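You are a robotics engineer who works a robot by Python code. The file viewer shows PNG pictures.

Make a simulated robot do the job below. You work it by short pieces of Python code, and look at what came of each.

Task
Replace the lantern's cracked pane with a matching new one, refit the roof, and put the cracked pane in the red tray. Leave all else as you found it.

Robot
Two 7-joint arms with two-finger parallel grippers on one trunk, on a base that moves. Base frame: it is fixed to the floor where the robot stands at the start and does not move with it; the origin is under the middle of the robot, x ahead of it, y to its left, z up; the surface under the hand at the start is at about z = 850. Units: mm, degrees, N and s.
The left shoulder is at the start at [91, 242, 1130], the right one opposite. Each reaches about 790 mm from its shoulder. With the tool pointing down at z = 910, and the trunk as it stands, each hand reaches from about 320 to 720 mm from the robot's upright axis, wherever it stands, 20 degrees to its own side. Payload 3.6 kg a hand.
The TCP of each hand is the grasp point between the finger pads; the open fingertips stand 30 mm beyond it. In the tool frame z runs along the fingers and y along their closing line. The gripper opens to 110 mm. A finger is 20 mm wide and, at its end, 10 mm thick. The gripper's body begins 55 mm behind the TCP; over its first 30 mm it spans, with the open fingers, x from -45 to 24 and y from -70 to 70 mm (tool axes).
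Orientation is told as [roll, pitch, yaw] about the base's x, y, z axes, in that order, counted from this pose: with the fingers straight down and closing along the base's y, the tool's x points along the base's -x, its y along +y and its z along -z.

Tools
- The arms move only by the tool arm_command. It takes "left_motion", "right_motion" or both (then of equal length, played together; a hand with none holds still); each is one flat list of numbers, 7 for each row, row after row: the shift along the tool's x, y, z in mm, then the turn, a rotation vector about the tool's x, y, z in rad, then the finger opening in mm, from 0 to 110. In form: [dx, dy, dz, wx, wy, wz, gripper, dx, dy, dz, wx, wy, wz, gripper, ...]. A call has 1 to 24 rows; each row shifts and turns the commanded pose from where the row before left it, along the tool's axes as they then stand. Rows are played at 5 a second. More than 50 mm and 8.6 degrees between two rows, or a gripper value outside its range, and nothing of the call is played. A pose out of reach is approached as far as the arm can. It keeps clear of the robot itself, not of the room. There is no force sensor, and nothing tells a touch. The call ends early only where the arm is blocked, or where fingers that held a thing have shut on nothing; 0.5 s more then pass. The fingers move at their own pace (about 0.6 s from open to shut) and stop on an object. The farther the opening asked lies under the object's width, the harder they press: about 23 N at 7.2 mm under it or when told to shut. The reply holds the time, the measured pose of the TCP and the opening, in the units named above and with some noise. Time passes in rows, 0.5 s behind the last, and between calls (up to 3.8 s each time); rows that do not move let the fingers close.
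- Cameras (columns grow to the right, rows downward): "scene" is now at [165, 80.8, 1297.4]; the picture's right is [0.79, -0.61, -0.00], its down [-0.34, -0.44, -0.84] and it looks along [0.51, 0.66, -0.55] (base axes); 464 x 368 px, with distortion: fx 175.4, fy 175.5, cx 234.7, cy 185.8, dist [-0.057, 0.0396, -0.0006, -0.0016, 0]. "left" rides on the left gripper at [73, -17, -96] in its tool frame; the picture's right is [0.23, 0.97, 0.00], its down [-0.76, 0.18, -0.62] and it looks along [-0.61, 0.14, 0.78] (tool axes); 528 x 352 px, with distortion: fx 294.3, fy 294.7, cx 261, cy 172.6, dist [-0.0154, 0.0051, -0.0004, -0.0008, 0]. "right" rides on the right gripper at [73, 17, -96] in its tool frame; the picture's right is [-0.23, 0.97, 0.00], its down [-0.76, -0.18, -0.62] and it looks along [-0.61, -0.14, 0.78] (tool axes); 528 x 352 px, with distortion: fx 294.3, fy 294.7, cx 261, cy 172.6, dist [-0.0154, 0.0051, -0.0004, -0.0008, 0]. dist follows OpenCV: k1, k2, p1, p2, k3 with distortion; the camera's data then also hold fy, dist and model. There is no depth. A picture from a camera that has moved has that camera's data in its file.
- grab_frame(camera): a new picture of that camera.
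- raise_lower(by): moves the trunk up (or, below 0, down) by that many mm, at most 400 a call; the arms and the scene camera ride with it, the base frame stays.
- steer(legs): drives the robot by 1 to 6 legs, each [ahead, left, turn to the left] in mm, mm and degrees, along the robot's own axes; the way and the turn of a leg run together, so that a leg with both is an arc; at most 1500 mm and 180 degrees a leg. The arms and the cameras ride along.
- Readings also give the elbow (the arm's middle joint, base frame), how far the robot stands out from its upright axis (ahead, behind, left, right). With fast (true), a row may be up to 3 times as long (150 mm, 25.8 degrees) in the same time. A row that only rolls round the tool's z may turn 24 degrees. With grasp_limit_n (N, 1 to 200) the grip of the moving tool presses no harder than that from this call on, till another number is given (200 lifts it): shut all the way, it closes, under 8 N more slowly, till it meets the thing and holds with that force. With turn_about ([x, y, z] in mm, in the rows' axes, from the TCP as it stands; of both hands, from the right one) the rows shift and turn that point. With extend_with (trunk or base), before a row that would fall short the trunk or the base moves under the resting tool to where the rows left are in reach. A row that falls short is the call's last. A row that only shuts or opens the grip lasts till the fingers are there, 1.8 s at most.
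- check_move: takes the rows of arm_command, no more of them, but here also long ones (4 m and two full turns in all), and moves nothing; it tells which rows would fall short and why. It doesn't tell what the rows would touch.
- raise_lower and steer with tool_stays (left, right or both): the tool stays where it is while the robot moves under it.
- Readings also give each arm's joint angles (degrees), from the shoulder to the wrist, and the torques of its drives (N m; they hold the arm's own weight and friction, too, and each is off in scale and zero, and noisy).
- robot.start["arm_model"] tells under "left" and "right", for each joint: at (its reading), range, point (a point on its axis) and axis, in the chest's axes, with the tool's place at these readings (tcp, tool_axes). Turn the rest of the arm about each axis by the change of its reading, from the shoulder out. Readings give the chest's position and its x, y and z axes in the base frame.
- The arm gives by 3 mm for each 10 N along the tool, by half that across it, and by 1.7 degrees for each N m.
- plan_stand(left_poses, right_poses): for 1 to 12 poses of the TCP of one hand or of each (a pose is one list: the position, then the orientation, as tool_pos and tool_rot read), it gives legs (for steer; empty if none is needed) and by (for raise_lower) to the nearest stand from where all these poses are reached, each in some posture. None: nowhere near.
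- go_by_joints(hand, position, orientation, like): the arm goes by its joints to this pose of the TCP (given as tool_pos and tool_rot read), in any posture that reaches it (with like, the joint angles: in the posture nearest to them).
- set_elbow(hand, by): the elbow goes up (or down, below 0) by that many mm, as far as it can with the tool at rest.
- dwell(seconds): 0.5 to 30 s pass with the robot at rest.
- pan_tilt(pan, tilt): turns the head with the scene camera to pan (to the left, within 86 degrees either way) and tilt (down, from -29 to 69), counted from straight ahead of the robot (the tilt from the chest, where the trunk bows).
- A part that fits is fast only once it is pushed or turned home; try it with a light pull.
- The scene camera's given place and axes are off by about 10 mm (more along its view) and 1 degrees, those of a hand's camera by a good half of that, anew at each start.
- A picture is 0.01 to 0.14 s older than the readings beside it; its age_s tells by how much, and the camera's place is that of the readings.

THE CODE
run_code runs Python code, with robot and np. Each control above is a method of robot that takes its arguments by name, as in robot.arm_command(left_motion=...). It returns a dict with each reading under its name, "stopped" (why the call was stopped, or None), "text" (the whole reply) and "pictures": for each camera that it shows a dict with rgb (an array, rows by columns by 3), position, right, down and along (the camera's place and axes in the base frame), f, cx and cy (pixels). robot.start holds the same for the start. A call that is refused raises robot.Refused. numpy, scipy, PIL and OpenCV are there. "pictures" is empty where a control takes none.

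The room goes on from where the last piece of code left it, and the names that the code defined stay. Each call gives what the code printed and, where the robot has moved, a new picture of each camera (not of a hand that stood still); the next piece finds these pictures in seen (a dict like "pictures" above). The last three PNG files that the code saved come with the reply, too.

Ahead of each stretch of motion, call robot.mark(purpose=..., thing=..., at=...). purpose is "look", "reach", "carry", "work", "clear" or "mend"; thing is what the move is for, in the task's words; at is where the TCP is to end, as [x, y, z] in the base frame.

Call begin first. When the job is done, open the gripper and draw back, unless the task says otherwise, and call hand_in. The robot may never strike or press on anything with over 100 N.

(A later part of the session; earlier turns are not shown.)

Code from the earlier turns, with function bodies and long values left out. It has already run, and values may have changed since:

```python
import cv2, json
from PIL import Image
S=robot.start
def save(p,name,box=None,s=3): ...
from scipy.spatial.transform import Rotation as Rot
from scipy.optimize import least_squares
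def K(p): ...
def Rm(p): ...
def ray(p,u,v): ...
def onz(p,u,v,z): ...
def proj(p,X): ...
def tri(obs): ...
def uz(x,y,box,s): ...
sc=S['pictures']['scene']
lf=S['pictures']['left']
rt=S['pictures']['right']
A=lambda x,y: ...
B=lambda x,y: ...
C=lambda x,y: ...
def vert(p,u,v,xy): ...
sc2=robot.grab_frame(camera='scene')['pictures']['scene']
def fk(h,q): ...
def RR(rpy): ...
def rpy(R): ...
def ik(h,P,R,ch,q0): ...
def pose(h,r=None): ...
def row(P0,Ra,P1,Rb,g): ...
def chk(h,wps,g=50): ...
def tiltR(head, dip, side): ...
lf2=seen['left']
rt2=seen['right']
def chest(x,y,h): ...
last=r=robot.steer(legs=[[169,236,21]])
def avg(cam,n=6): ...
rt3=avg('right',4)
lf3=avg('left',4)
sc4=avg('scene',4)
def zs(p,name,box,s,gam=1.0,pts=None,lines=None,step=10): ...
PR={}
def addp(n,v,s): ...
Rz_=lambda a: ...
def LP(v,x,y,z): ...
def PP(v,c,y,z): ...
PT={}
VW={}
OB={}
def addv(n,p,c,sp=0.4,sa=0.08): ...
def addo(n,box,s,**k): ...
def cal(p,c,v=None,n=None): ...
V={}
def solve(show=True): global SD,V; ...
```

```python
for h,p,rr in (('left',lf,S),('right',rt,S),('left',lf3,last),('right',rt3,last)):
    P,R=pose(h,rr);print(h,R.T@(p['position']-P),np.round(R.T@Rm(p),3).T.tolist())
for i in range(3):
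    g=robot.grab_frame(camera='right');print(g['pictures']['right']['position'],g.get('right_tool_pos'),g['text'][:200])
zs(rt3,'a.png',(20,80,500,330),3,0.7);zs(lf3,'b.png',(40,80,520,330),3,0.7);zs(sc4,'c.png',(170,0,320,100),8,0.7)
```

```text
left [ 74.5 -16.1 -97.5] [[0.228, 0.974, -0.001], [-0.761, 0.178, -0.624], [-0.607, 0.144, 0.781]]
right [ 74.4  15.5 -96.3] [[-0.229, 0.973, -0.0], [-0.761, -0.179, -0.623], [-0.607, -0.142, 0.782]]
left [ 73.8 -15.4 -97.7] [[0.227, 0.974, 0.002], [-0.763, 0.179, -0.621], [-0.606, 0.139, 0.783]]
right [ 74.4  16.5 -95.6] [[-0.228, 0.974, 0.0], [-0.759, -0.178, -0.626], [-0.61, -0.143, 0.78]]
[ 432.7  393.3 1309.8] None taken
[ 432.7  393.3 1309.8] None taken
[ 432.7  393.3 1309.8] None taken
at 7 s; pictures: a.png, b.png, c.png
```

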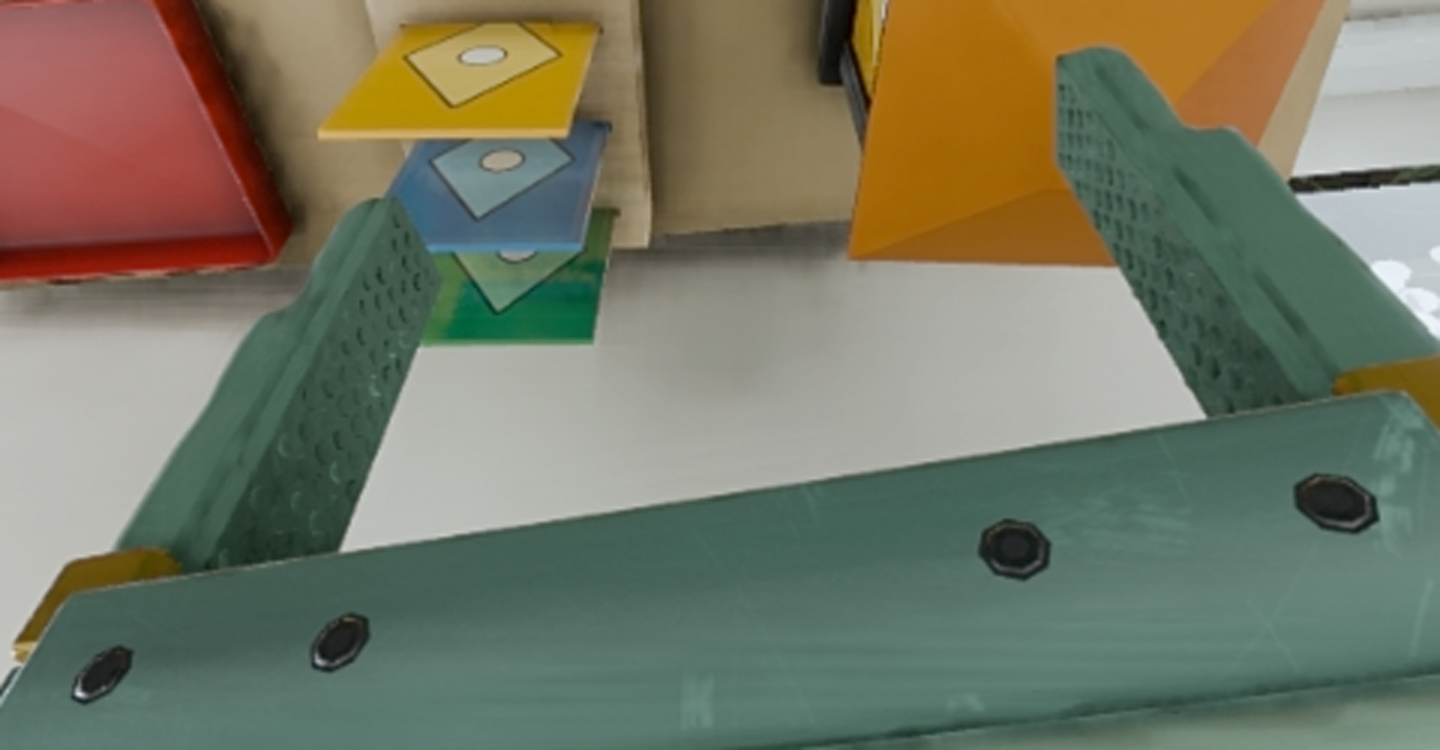

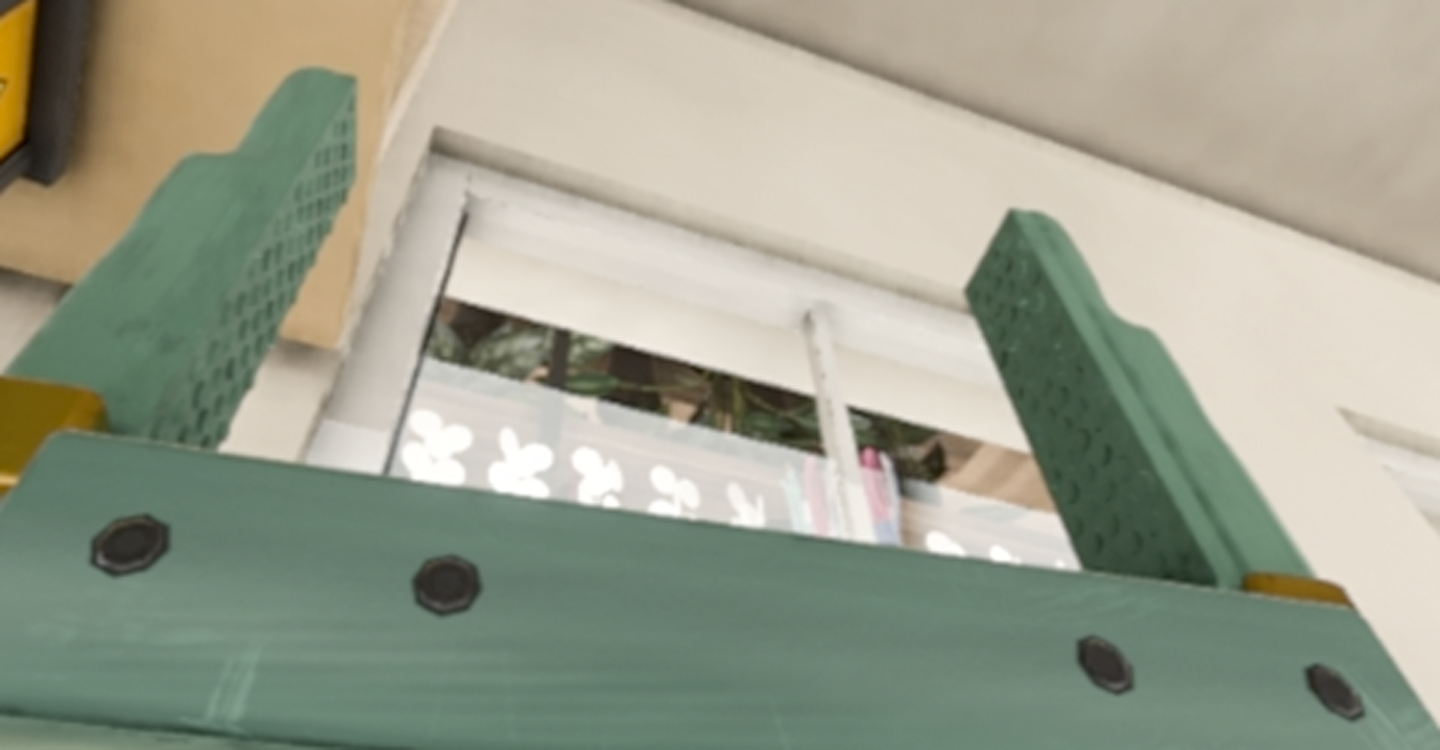

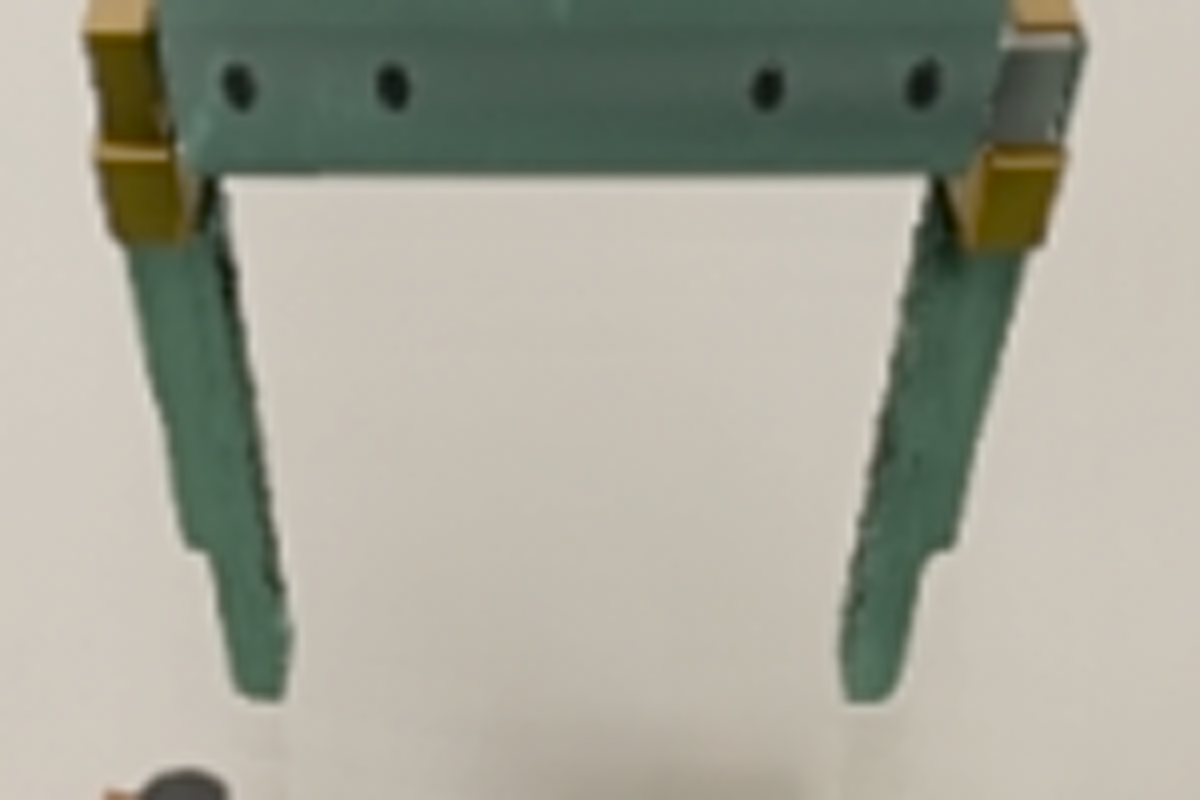

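```python
def nomcam(h):
    s=1 if h=='right' else -1
    p=dict(rt3 if s==1 else lf3);p['position']=np.array([73.6,s*16.5,-96.4]);p['right']=np.array([-s*.228,.9737,0]);p['down']=np.array([-.761,-s*.178,-.6235]);p['along']=np.array([-.6072,-s*.1422,.7817]);return p
NC={h:nomcam(h) for h in ('left','right')}
def toolof(p,h):
    R=Rm(p)@Rm(NC[h]).T;return p['position']-R@NC[h]['position'],R
for n,v,s in [('gx',22,5),('gz',-62,8),('g1',24,5),('g2',44,5),('fx',9.7,.7),('fy',55,.3),('fz',29.7,.6)]: addp(n,v,s)
G={'s1':lambda v:[v['gx'],-v['g2'],v['gz']],'s2':lambda v:[v['gx'],-v['g1'],v['gz']],'s3':lambda v:[v['gx'],v['g1'],v['gz']],'s4':lambda v:[v['gx'],v['g2'],v['gz']],
 'f1':lambda v:[v['fx'],-v['fy'],v['fz']],'f2':lambda v:[-v['fx'],-v['fy'],v['fz']],'f3':lambda v:[v['fx'],v['fy'],v['fz']],'f4':lambda v:[-v['fx'],v['fy'],v['fz']]}
T4=toolof(rt3,'right');T2=toolof(rt,'right')
for k,f in G.items():
    PT['g'+k]=f;PT['h'+k]=lambda v,f=f:T4[0]+T4[1]@np.array(f(v));PT['i'+k]=lambda v,f=f:T2[0]+T2[1]@np.array(f(v))
addv('tr',NC['right'],'r',.3,.03);addv('tl',NC['left'],'l',.3,.03)
addo('tr',(20,80),3,gs1=(102,674),gs2=(340,642),gs3=(1015,549),gs4=(1336,503),gf1=(394,196),gf2=(442,278),gf3=(1057,57),gf4=(1057,160))
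addo('tl',(40,80),3,gs1=(130,545),gs2=(446,584),gs3=(1105,664),gs4=(1335,691),gf1=(356,77),gf2=(355,181),gf3=(1012,208),gf4=(964,291))
addo('sc4',(170,0),8,hs4=(239,87),hs3=(393,87),hs2=(767,87),hs1=(923,85),hf3=(283,700),hf1=(846,701))
addo('sc2',(0,0),3,is4=(763,343),is3=(816,349),is2=(951,364),is1=(1010,371))
for n,(a,b) in dict(c=(0,0),l=(1,0),r=(-1,0),t=(0,1),b=(0,-1)).items(): PT['U'+n]=lambda v,a=a,b=b:LP(v,a*v['dw'],v['pf'],v['pz']+b*v['dh'])
addo('lf3',(0,0),6,Uc=(89,768),Ub=(254,642),Ur=(92,620),Ul=(88,903),tBL=(340,853))
solve()
```

```text
sc rms 0.24 {}
sc2 rms 0.19 {}
sc4 rms 0.22 {}
lf rms 0.17 {}
lf2 rms 0.30 {}
lf3 rms 0.22 {}
rt2 rms 0.19 {}
rt3 rms 0.23 {}
tr rms 0.23 {}
tl rms 0.22 {}
st0=-7.28±0.61 sr0=-0.73±0.12 st1=-2.50±0.83 sr1=-0.46±0.10 st2=1.84±0.90 sr2=-0.25±0.09 lt0=-4.97±0.37 lr0=0.41±0.12 lt1=-4.00±0.56 lr1=0.03±0.08 lt2=-5.29±0.75 lr2=0.37±0.06 rt0=-0.31±0.35 rr0=0.27±0.12 rt1=-1.79±0.55 rr1=0.49±0.08 rt2=-4.56±0.74 rr2=0.17±0.06 Lx=556.13±0.82 Ly=540.51±0.59 La=5.36±0.11 e=73.89±0.22 ez=1021.99±0.97 b=70.49±0.24 tz=852.13±1.31 bz=866.53±1.29 pf=56.81±0.37 py=0.39±0.33 pz=943.73±1.08 dw=36.22±0.16 dh=55.70±0.36 w=48.67±0.21 h=75.10±0.49 kz=1086.44±1.11 sk=64.80±0.65 skz=994.29±1.44 Yx=611.25±0.92 Yy=308.21±0.51 Ya=-0.19±0.40 Yl=-1.95±0.34 Bx=665.80±1.06 By=316.06±0.57 Ba=0.32±0.42 Bl=-1.69±0.50 Gx=717.85±1.93 Gy=323.25±0.69 Ga=-0.13±0.44 Gl=0.39±1.36 Ra=8.54±0.42 Rz=929.71±1.08 gx=22.82±0.38 gz=-63.30±0.68 g1=25.20±0.14 g2=45.91±0.23 fx=9.56±0.09 fy=55.64±0.22 fz=29.66±0.57
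at 7 s; pictures: none, as the robot has not moved
```

```python
from scipy.spatial.transform import Slerp
from scipy.ndimage import gaussian_filter1d
def path(h,wps,v=40,w=7.5,blend=0.8,n=None,start=None):
    P,R=start or pose(h);g=GC[h]
    Ps=[P];Rs=[R];Gs=[g];T=[0]
    for wp in wps:
        p,o,g=wp[:3];vv=wp[3] if len(wp)>3 else v
        Rb=Rs[-1] if o is None else (RR(o) if np.ndim(o)==1 else o);p=np.array(p,float)
        T.append(T[-1]+max(np.linalg.norm(p-Ps[-1])/vv,np.degrees(Rot.from_matrix(Rs[-1].T@Rb).magnitude())/w,0.05))
        Ps.append(p);Rs.append(Rb);Gs.append(Gs[-1] if g is None else g)
    T=np.array(T);pad=blend*1.0 if T[-1]>1 else 0
    tt=np.arange(-pad,T[-1]+pad+.02,.02);tc=np.clip(tt,0,T[-1])
    X=np.c_[[np.interp(tc,T,np.array(Ps)[:,i]) for i in range(3)]].T
    Q=Slerp(T,Rot.from_matrix(Rs))(tc).as_quat()
    for i in range(1,len(Q)):
        if Q[i]@Q[i-1]<0:Q[i]*=-1
    D=np.c_[X,Q]
    if pad:
        from scipy.ndimage import uniform_filter1d
        D=uniform_filter1d(D,int(2*pad/.02)-1,axis=0,mode='nearest')
    n=n or int(np.ceil(T[-1]+2*pad));rows=[];gg=np.interp(tc,T,Gs)
    for k in range(1,n+1):
        i=int(round(k/n*(len(tt)-1)));Pb=D[i,:3];Rb=Rot.from_quat(D[i,3:]).as_matrix()
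        if k==n: Pb,Rb=Ps[-1],Rs[-1]
        rows.append(row(P,R,Pb,Rb,float(np.clip(gg[i],0,110))));P,R=Pb,Rb
    return rows
GC=dict(left=110.,right=110.)
def rep(h,r=None):
    r=r or last
    s=f"{h} t={r['time_s']} pos {r[h+'_tool_pos']} rot {r[h+'_tool_rot']} grip {r[h+'_grip_width']}\n   q {r[h+'_joint angles']} tau {r[h+'_joint torques']} stopped {r['stopped']}"
    if h in r['pictures']:
        P,R=toolof(r['pictures'][h],h);s+=f"\n   by cam {P} {np.round(rpy(R),2).tolist()}"
    print(s)
def play(left=None,right=None,**kw):
    global last
    n=len(left or right)
    for i in range(0,n,24):
        a={h+'_motion':[float(x) for q in m[i:i+24] for x in q] for h,m in (('left',left),('right',right)) if m}
        last=robot.arm_command(**a,**kw)
        if last['stopped']: print(last['text']);break
    for h,m in (('left',left),('right',right)):
        if m: GC[h]=m[-1][6];rep(h)
    return last
robot.mark(purpose="reach",thing="cracked pane",at=[510,330,1150])
r=play(right=path('right',[([510,330,1150],[0,0,-84.6],30)],w=8.2))
assert not r['stopped']
rt4=avg('right',3)
robot.mark(purpose="reach",thing="lantern roof",at=[556,540.5,1090])
last=r=robot.go_by_joints(hand='left',position=[535,540,1165],orientation=[0,0,5.4],like=[117,29,-96,95,145,-113,88]);print(r['text'])
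lf4=avg('left',3)
```

```text
right t=10.5 pos [509.6, 329.2, 1150.8] rot [0.1, 0.1, -84.7] grip 30.9
   q [121.5, 25.8, -97.6, 111.5, -99.8, 102.9, -23.2] tau [13.17, 0.35, 6.87, -3.0, 0.14, 0.09, 0.05] stopped None
time_s: 14.8
left_tool_pos: [536.0, 541.6, 1165.3]
left_tool_rot: [-0.3, 0.1, 5.6]
left_grip_width: 109.8
left_joint angles: [117.3, 28.2, -96.8, 91.5, 146.1, -113.5, 84.8]
left_joint torques: [15.56, -0.38, 6.78, -1.61, 0.08, -0.18, 0.09]
left_elbow: [300.7, 712.8, 1332.1]
right_tool_pos: [510.7, 329.4, 1150.7]
right_tool_rot: [0.1, 0.1, -84.6]
right_grip_width: 30.9
right_joint angles: [121.5, 25.7, -97.7, 111.4, -99.8, 102.8, -23.4]
right_joint torques: [12.98, 0.17, 6.94, -2.68, 0.07, 0.03, 0.03]
right_elbow: [549.6, 42.1, 1355.8]
trunk travel left (down, up): [-347.0, 417.0]
robot x, y, heading: [122.2, 256.3, 20.9]
stands out: [542.0, 296.0, 431.0, 411.0]
chest position: [159.9, 269.4, 1233.7]
chest axes: [[0.9296, 0.3521, -0.1092], [-0.3542, 0.9352, 0.0], [0.1022, 0.0387, 0.994]]
head pan, tilt: [0.1, 61.9]
at 15 s; pictures: scene, right, left
```

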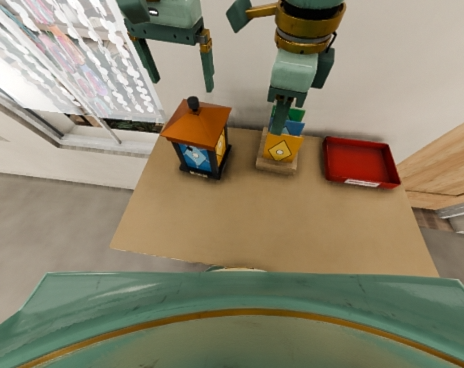

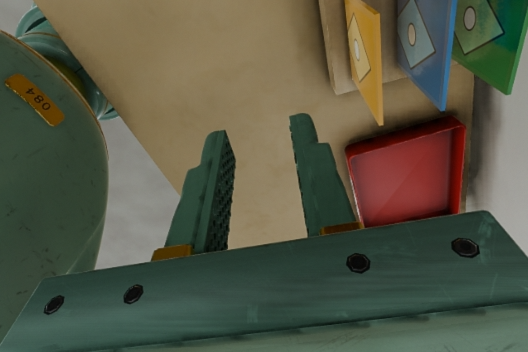

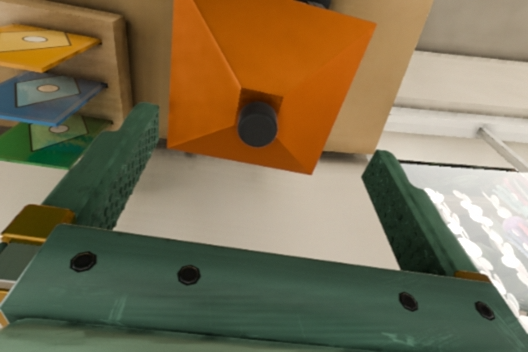

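```python
def ov(p,c,names): return proj(cal(p,c),[PT[a](V) for a in names])
kn=[LP(V,12*np.cos(a),12*np.sin(a),V['kz']) for a in np.linspace(0,6.28,12)]
zs(lf4,'a.png',(150,0,390,190),5,0.8,pts=np.r_[ov(lf4,'l',['eFL','eBL','eBR','k']),proj(cal(lf4,'l'),kn)])
zs(lf4,'b.png',(0,0,160,180),6,0.8,pts=ov(lf4,'l',[a for a in PT if a[0] in 'YBG']))
zs(rt4,'c.png',(310,0,528,140),6,0.7,pts=ov(rt4,'r',[a for a in PT if a[0] in 'YBG']))
for h,p in (('left',lf4),('right',rt4),('right',seen['right'])):
    P,R=toolof(p,h);print(P,np.round(rpy(R),2).tolist())
```

```text
[ 533.7  540.5 1165.4] [-0.15, 0.17, 5.5]
[ 509.6  326.9 1148.9] [0.07, 0.12, -84.83]
[ 510.2  327.1 1148.5] [0.05, 0.11, -84.73]
at 15 s; pictures: a.png, b.png, c.png
```

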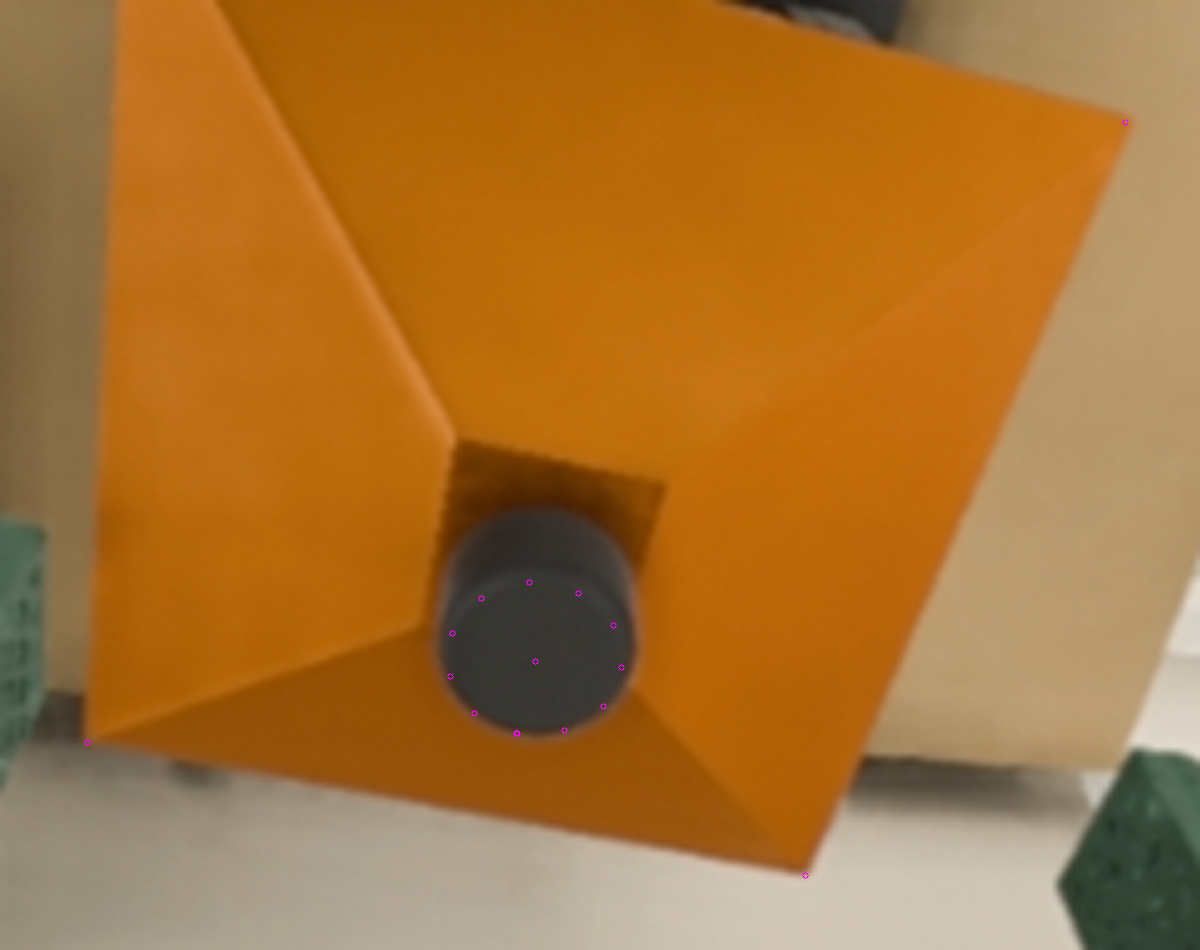

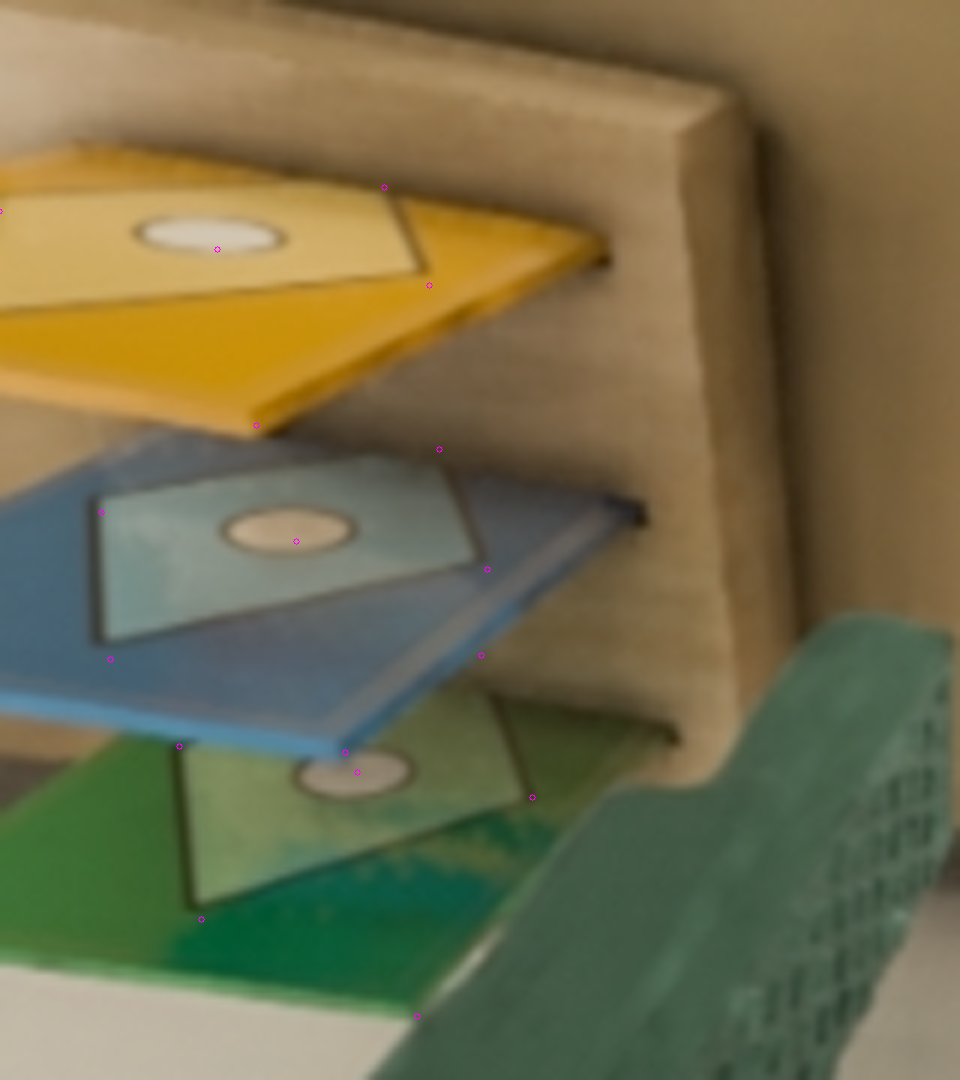

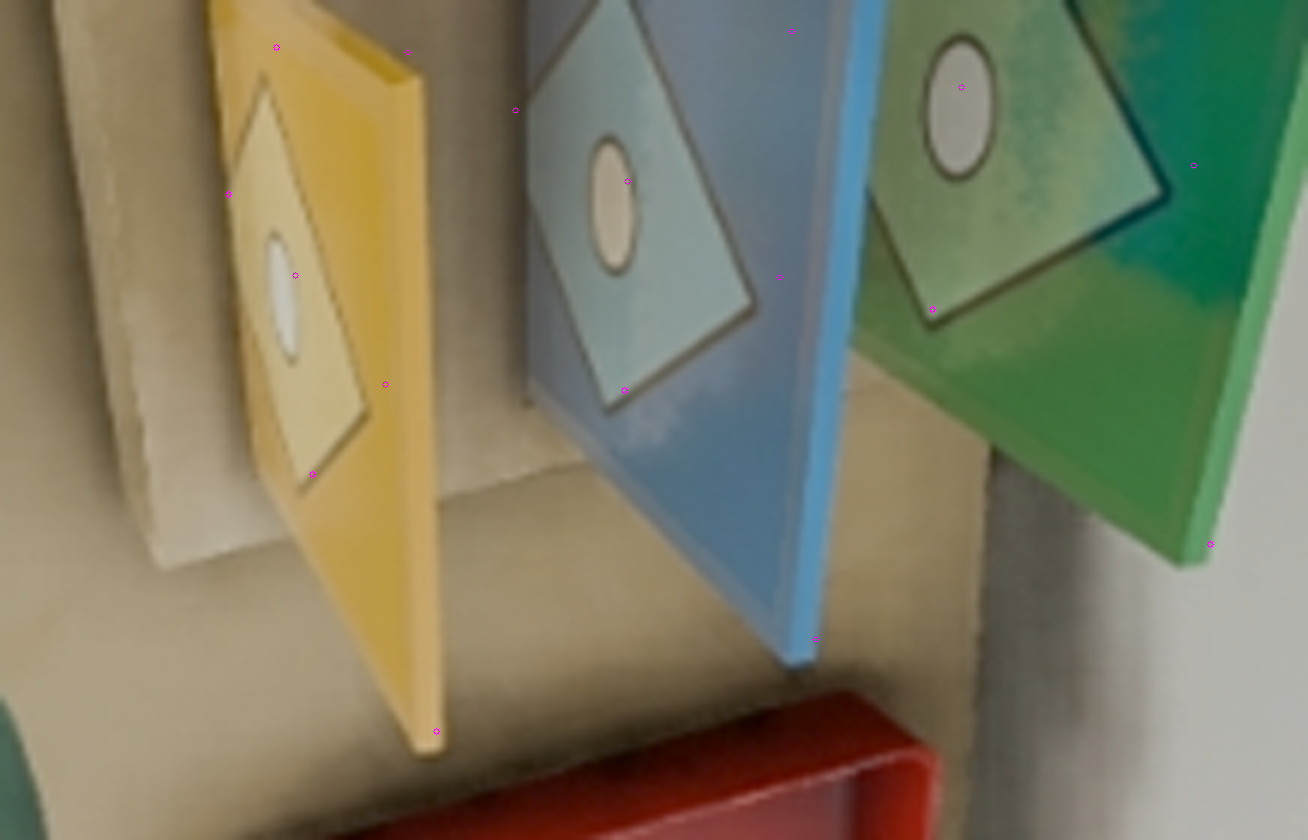

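```python
for n in list(VW):
    if n not in('tr','tl'): addv(n,*VW[n],1.2,0.15)
addv('lf4',lf4,'l',1.2,.15);addv('rt4',rt4,'r',1.2,.15)
for i in range(3): addp(f'T4_{i}',0,1.2);addp(f'T2_{i}',0,1.2)
for k,f in G.items():
    PT['h'+k]=lambda v,f=f:T4[0]+T4[1]@np.array(f(v))+[v[f'T4_{i}'] for i in range(3)];PT['i'+k]=lambda v,f=f:T2[0]+T2[1]@np.array(f(v))+[v[f'T2_{i}'] for i in range(3)]
addp('ap',16,5);addp('apz',1052,10)
for n,(a,b) in dict(FL=(-1,1),FR=(-1,-1),BL=(1,1),BR=(1,-1)).items(): PT['a'+n]=lambda v,a=a,b=b:LP(v,a*v['ap'],b*v['ap'],v['apz'])
addo('lf4',(150,0),5,eFL=(1135,117),eBL=(809,876),eBR=(84,741),k=(538,651),aFR=(457,436),aFL=(667,485),aBR=(421,624))
addo('lf4',(0,0),6,Yc=(209,236),Yl=(426,271),YTL=(250,416),Bc=(288,530),Br=(95,497),Bl=(484,561),Bt=(99,644),BTL=(337,741),Gc=(354,773),Gt=(191,909),GTL=(414,1005))
addo('rt4',(310,0),6,Yc=(283,297),Yl=(264,73),Yt=(369,411),Yr=(300,494),YTL=(391,85),YTR=(416,756),Bc=(613,204),Bt=(757,307),Br=(609,412),BTR=(786,668),Gc=(959,108),Gt=(1168,196),Gr=(932,327),GTR=(1180,569))
solve()
def toolv(n,h):
    p=cal(*VW[n],V,n);c=cal(NC[h],h[0],V,'t'+h[0]);R=Rm(p)@Rm(c).T;return p['position']-R@c['position'],R
for n,h in (('lf4','left'),('rt4','right'),('rt3','right')):
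    P,R=toolv(n,h);print(n,P,np.round(rpy(R),2).tolist())
```

```text
sc rms 0.25 {}
sc2 rms 0.22 {}
sc4 rms 0.24 {}
lf rms 0.13 {}
lf2 rms 0.28 {}
lf3 rms 0.21 {}
rt2 rms 0.16 {}
rt3 rms 0.22 {}
tr rms 0.23 {}
tl rms 0.20 {}
lf4 rms 0.26 {}
rt4 rms 0.21 {}
st0=-7.92±1.36 sr0=-0.71±0.17 st1=-1.96±1.49 sr1=-0.38±0.15 st2=1.91±1.51 sr2=-0.16±0.14 lt0=-5.00±0.37 lr0=0.42±0.11 lt1=-4.17±0.55 lr1=-0.00±0.08 lt2=-5.14±0.87 lr2=0.38±0.06 rt0=-0.25±0.35 rr0=0.26±0.11 rt1=-2.02±0.55 rr1=0.45±0.08 rt2=-4.48±0.86 rr2=0.18±0.06 Lx=555.94±0.88 Ly=539.83±0.74 La=5.27±0.11 e=74.05±0.26 ez=1022.21±1.11 b=70.57±0.28 tz=851.95±1.50 bz=866.25±1.48 pf=56.98±0.42 py=0.26±0.34 pz=943.63±1.24 dw=36.15±0.14 dh=55.76±0.30 w=48.69±0.18 h=75.10±0.37 kz=1085.43±1.16 sk=65.00±0.67 skz=994.53±1.58 Yx=610.17±0.95 Yy=307.34±0.65 Ya=-0.16±0.33 Yl=-1.97±0.20 Bx=664.80±1.06 By=315.02±0.69 Ba=0.11±0.34 Bl=-2.35±0.24 Gx=719.10±1.22 Gy=322.68±0.74 Ga=0.05±0.35 Gl=-2.15±0.30 Ra=8.13±0.34 Rz=930.27±1.22 gx=22.85±0.38 gz=-63.09±0.74 g1=25.19±0.17 g2=45.89±0.30 fx=9.55±0.10 fy=55.62±0.27 fz=29.83±0.58 ap=15.79±0.15 apz=1055.86±1.23
lf4 [ 534.8  539.9 1164.7] [-0.21, 0.12, 5.64]
rt4 [ 510.8  329.5 1149.2] [0.07, 0.13, -84.81]
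rt3 [ 506.4  402.9 1213.5] [0.01, 0.18, 20.68]
at 15 s; pictures: none, as the robot has not moved
```

```python
KN=np.array([V['Lx'],V['Ly'],1090.]);LA=V['La']
robot.mark(purpose="reach",thing="lantern roof",at=KN.tolist())
r=play(left=path('left',[(KN+[0,0,42],[0,0,LA],65),(KN,None,44,25)],start=toolv('lf4','left')))
lf5=avg('left',3)
kn=[LP(V,13.5*np.cos(a),13.5*np.sin(a),V['kz']) for a in np.linspace(0,6.28,12)]
zs(lf5,'a.png',(100,0,460,260),4,0.8,pts=np.r_[ov(lf5,'l',['eFL','eFR','eBL','eBR','k','aFL','aFR']),proj(cal(lf5,'l'),kn)])
zs(avg('scene',2),'b.png',(130,40,270,190),7,0.8)
```

```text
left t=16.2 pos [556.7, 540.3, 1090.3] rot [0.3, -0.2, 5.2] grip 44.8
   q [107.6, 26.6, -97.2, 90.0, 133.6, -106.6, 80.9] tau [16.39, -0.65, 6.96, -1.1, 0.0, -0.07, 0.08] stopped None
at 16 s; pictures: scene, left, a.png, b.png
```

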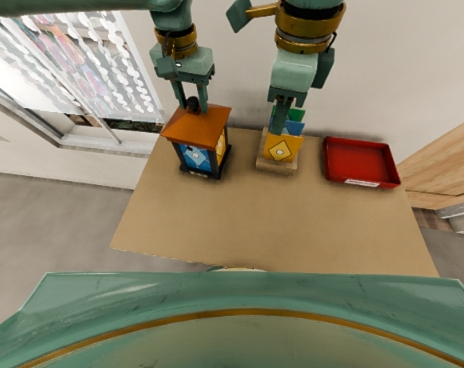

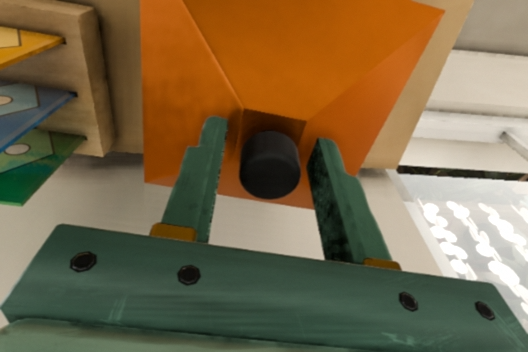

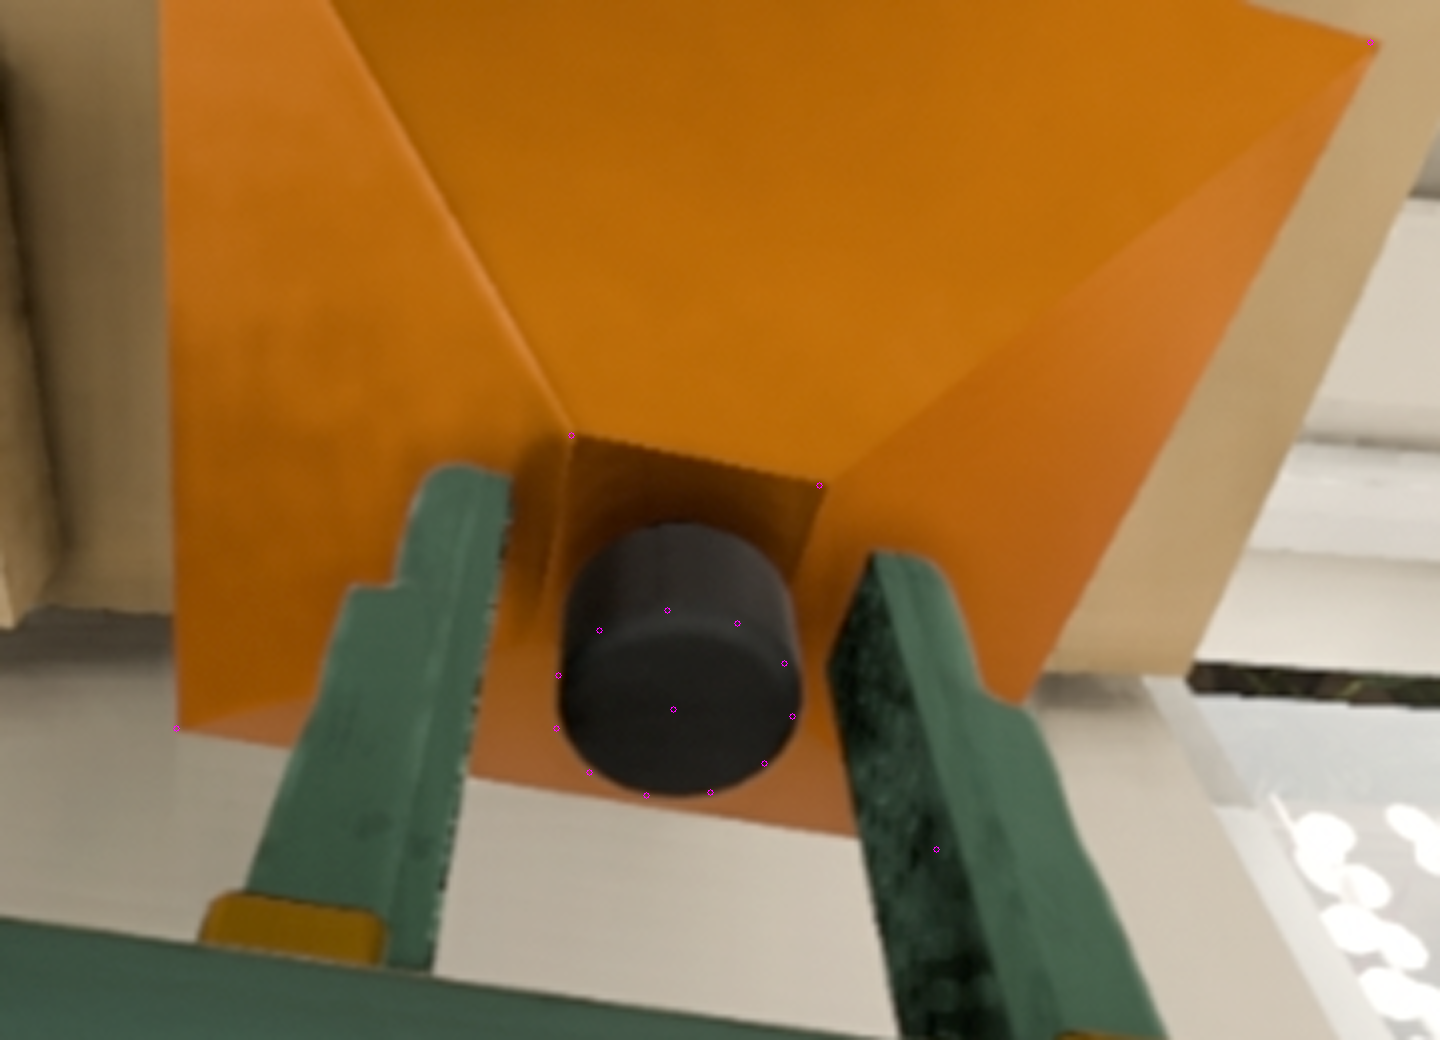

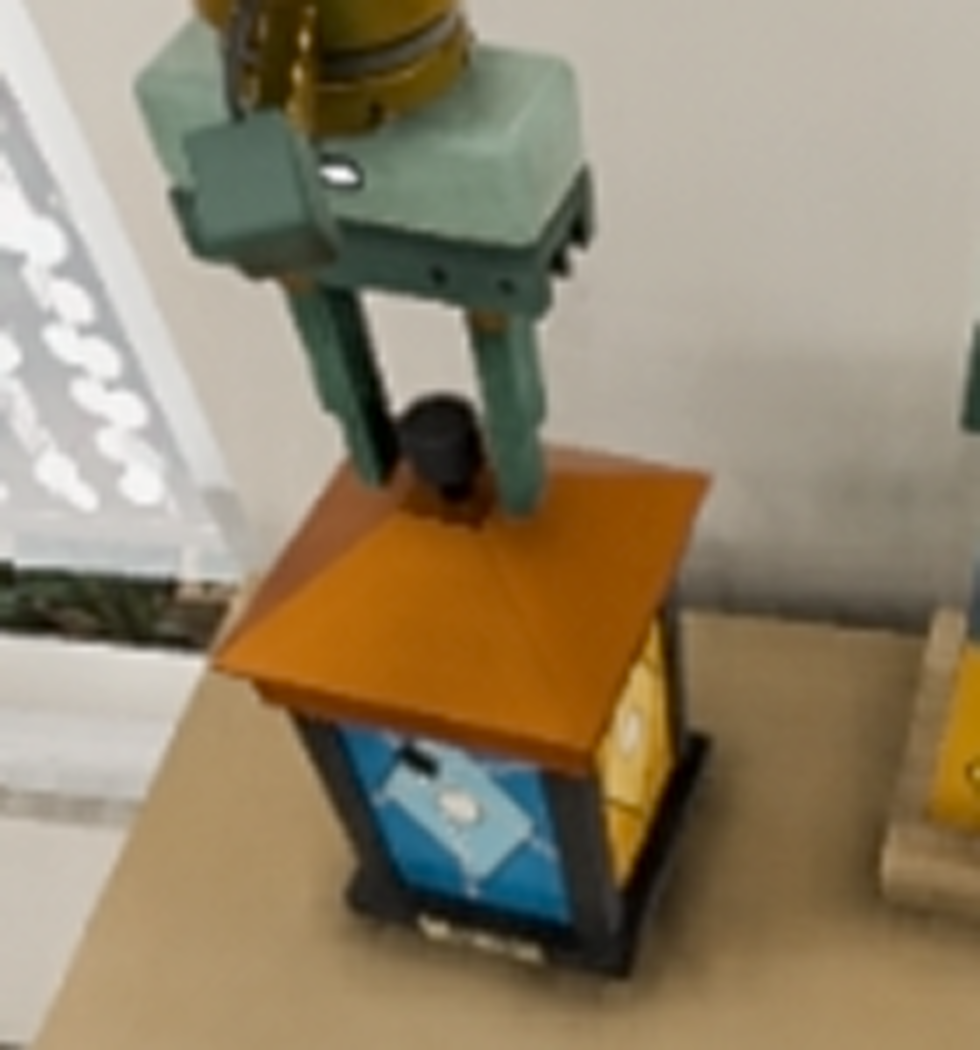

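```python
r=play(left=[[0,0,0,0,0,0,0]],grasp_limit_n=30)
ROOF0=pose('left');ROOFr=r;lf6=avg('left',3);sc6=avg('scene',3)
print(toolof(lf6,'left')[0])
robot.mark(purpose="work",thing="lantern roof",at=(ROOF0[0]+[0,0,55]).tolist())
r=play(left=path('left',[(ROOF0[0]+[0,0,16],None,0,8)]))
s=avg('scene',2)
Image.fromarray(cv2.resize(np.hstack([sc6['rgb'][70:190,150:250],s['rgb'][70:190,150:250]]),None,fx=7,fy=7,interpolation=cv2.INTER_CUBIC)).save('a.png')
```

```text
left t=16.8 pos [556.4, 540.0, 1090.6] rot [0.2, -0.1, 5.2] grip 27.3
   q [107.7, 26.6, -97.2, 90.1, 133.7, -106.6, 81.0] tau [16.89, -0.4, 7.23, -0.91, 0.11, -0.12, 0.17] stopped None
[ 554.4  540.4 1090.1]
left t=18.0 pos [556.0, 540.0, 1105.6] rot [0.2, -0.1, 5.2] grip 27.3
   q [109.7, 26.3, -97.1, 89.5, 136.3, -108.1, 81.4] tau [17.83, -0.73, 7.77, -1.69, 0.02, -0.1, 0.11] stopped None
at 18 s; pictures: scene, left, a.png
```

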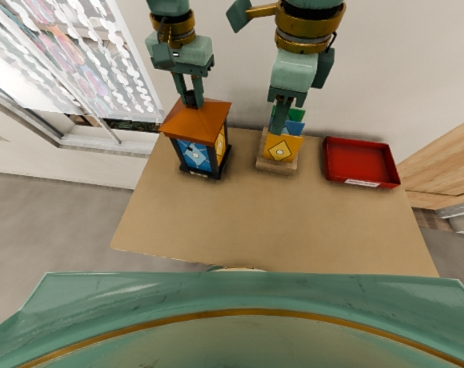

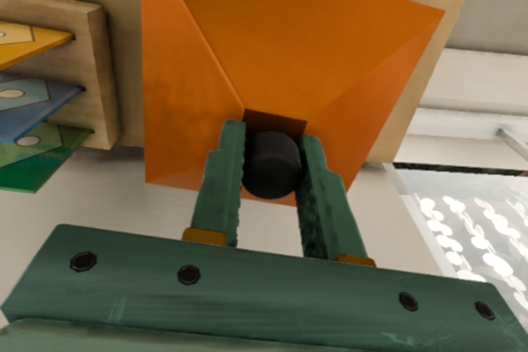

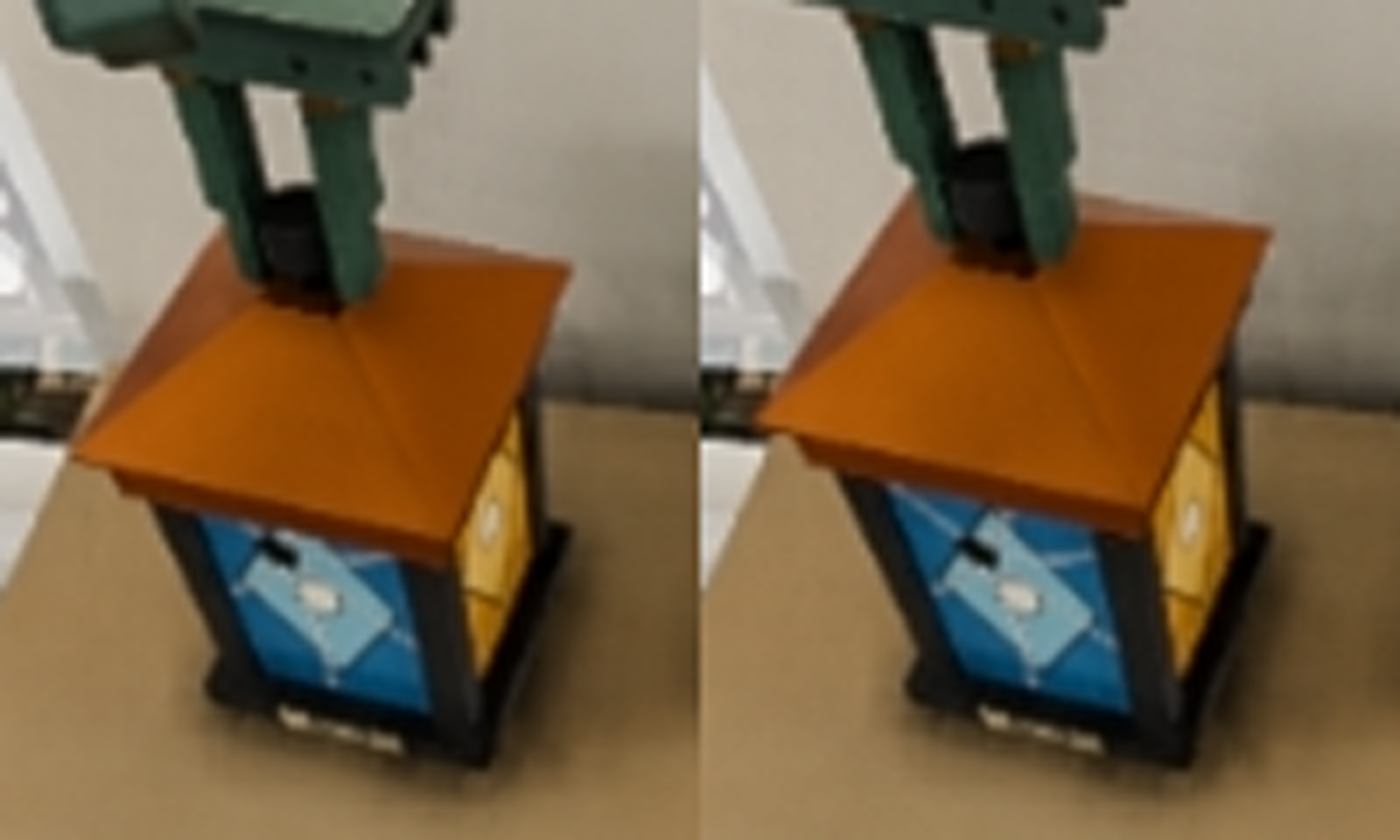

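```python
def camat(h,P,R):
    c=cal(NC[h],h[0],V,'t'+h[0]);q=dict(c);q['position']=np.array(P)+R@c['position']
    for k in('right','down','along'):q[k]=R@c[k]
    return q
PARK=np.array([390,712,1165.])
print(proj(camat('left',PARK,ROOF0[1]),[LP(V,-55,49,1000),LP(V,-55,-49,1000),LP(V,-55,0,943)]))
robot.mark(purpose="carry",thing="lantern roof",at=PARK.tolist())
r=play(left=path('left',[(ROOF0[0]+[0,0,40],None,0,15),(ROOF0[0]+[0,0,75],None,0,25),(PARK,None,0,38)]))
lf7=avg('left',3);sc7=avg('scene',4)
zs(sc7,'a.png',(150,85,250,190),10,0.7);zs(lf7,'b.png',(0,0,170,240),5,0.7)
```

```text
[[109.3 123.3]
 [  2.8 103.7]
 [ 84.2  90.4]]
left t=20.7 pos [389.1, 711.5, 1166.8] rot [0.2, -0.1, 5.2] grip 27.2
   q [124.3, 66.6, -100.1, 112.5, 149.5, -124.6, 74.4] tau [11.49, -5.02, 7.22, -2.4, 0.06, -0.18, 0.14] stopped None
at 21 s; pictures: scene, left, a.png, b.png
```

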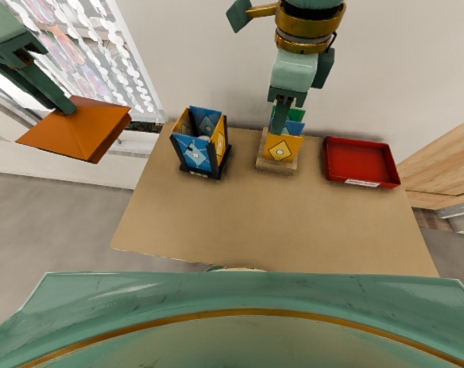

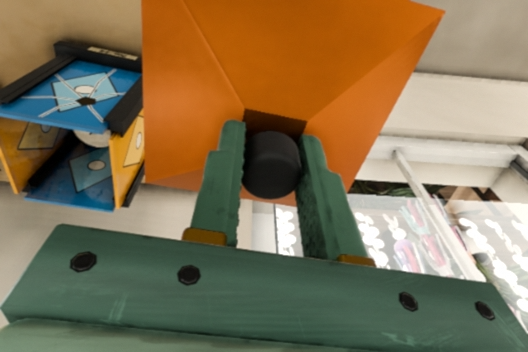

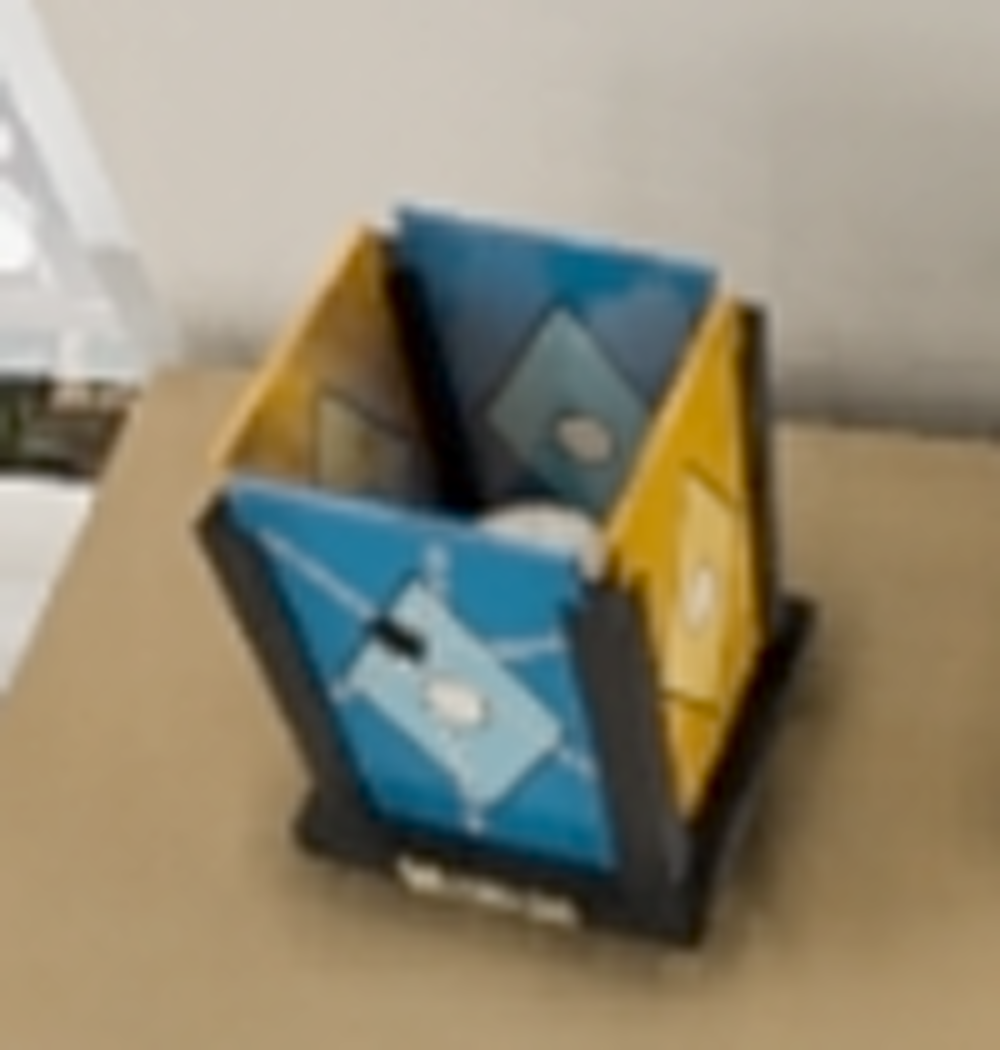

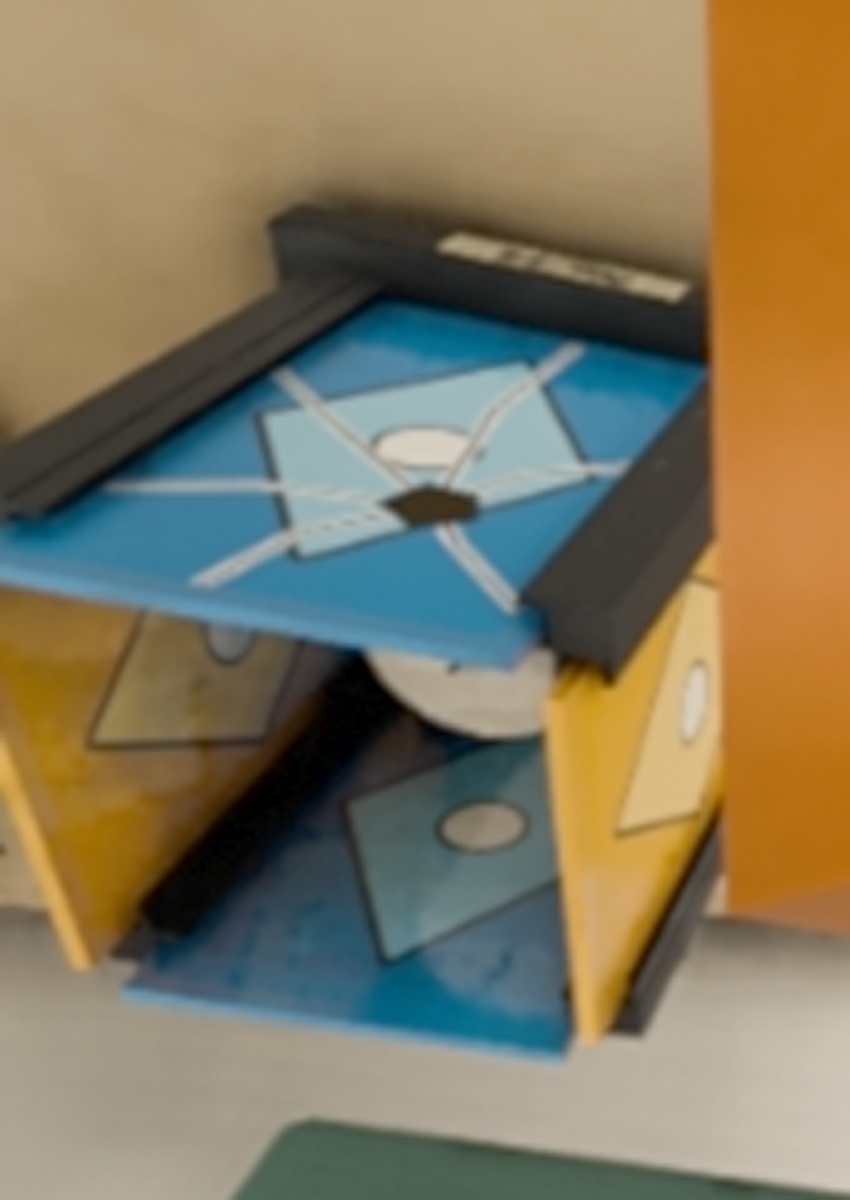

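```python
addv('lf7',lf7,'l',1.2,.15);addv('lf5',lf5,'l',1.2,.15)
addo('lf5',(100,0),4,eFL=(1382,43),eBR=(179,731),aFR=(575,432),aFL=(829,485))
# the cracked pane gets its own place and lean
addp('cf',57,1.5);addp('cl',0,.5);addp('ca',0,.4);addp('th',4,1)
def CP(v,y,z,x=0): return LP(v,-v['cf']+z*np.radians(v['cl'])-y*np.radians(v['ca'])+x,v['py']+y,v['pz']+z)
for n,(a,b) in dict(c=(0,0),l=(1,0),r=(-1,0),t=(0,1),b=(0,-1)).items(): PT['C'+n]=lambda v,a=a,b=b:CP(v,a*v['dw'],b*v['dh'])
PT['CTL']=lambda v:CP(v,v['w'],v['h']);PT['CTR']=lambda v:CP(v,-v['w'],v['h'])
PT['CTLi']=lambda v:CP(v,v['w'],v['h'],v['th']);PT['CTRi']=lambda v:CP(v,-v['w'],v['h'],v['th'])
addo('lf7',(0,0),5,Cc=(427,447),Cr=(258,413),Ct=(297,560),Cl=(594,479),Cb=(529,360),Uc=(693,702),Ut=(616,835),Ul=(698,816))
solve(False)
top=CP(V,0,V['h'],2);print(top,V['La'],V['cf'],V['cl'],V['ca'])
YAW=V['La']-90
robot.mark(purpose="reach",thing="cracked pane",at=top.tolist())
r=play(right=path('right',[(top+[0,0,58],[0,0,YAW],26)]))
rt5=avg('right',3)
zs(rt5,'a.png',(140,0,500,230),4,0.6,pts=ov(rt5,'r',['CTL','CTR','CTLi','CTRi']))
```

```text
[ 501.2  535.2 1018.8] 5.273931596463788 57.05468146627481 0.09208718653480785 -0.012456760843952414
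right t=22.7 pos [501.2, 536.3, 1075.4] rot [0.0, -0.2, -84.8] grip 24.6
   q [109.9, -13.7, -102.5, 63.5, -101.4, 99.1, -30.4] tau [14.39, 2.1, 6.35, -2.27, -0.02, -0.06, 0.03] stopped None
at 23 s; pictures: scene, right, a.png
```

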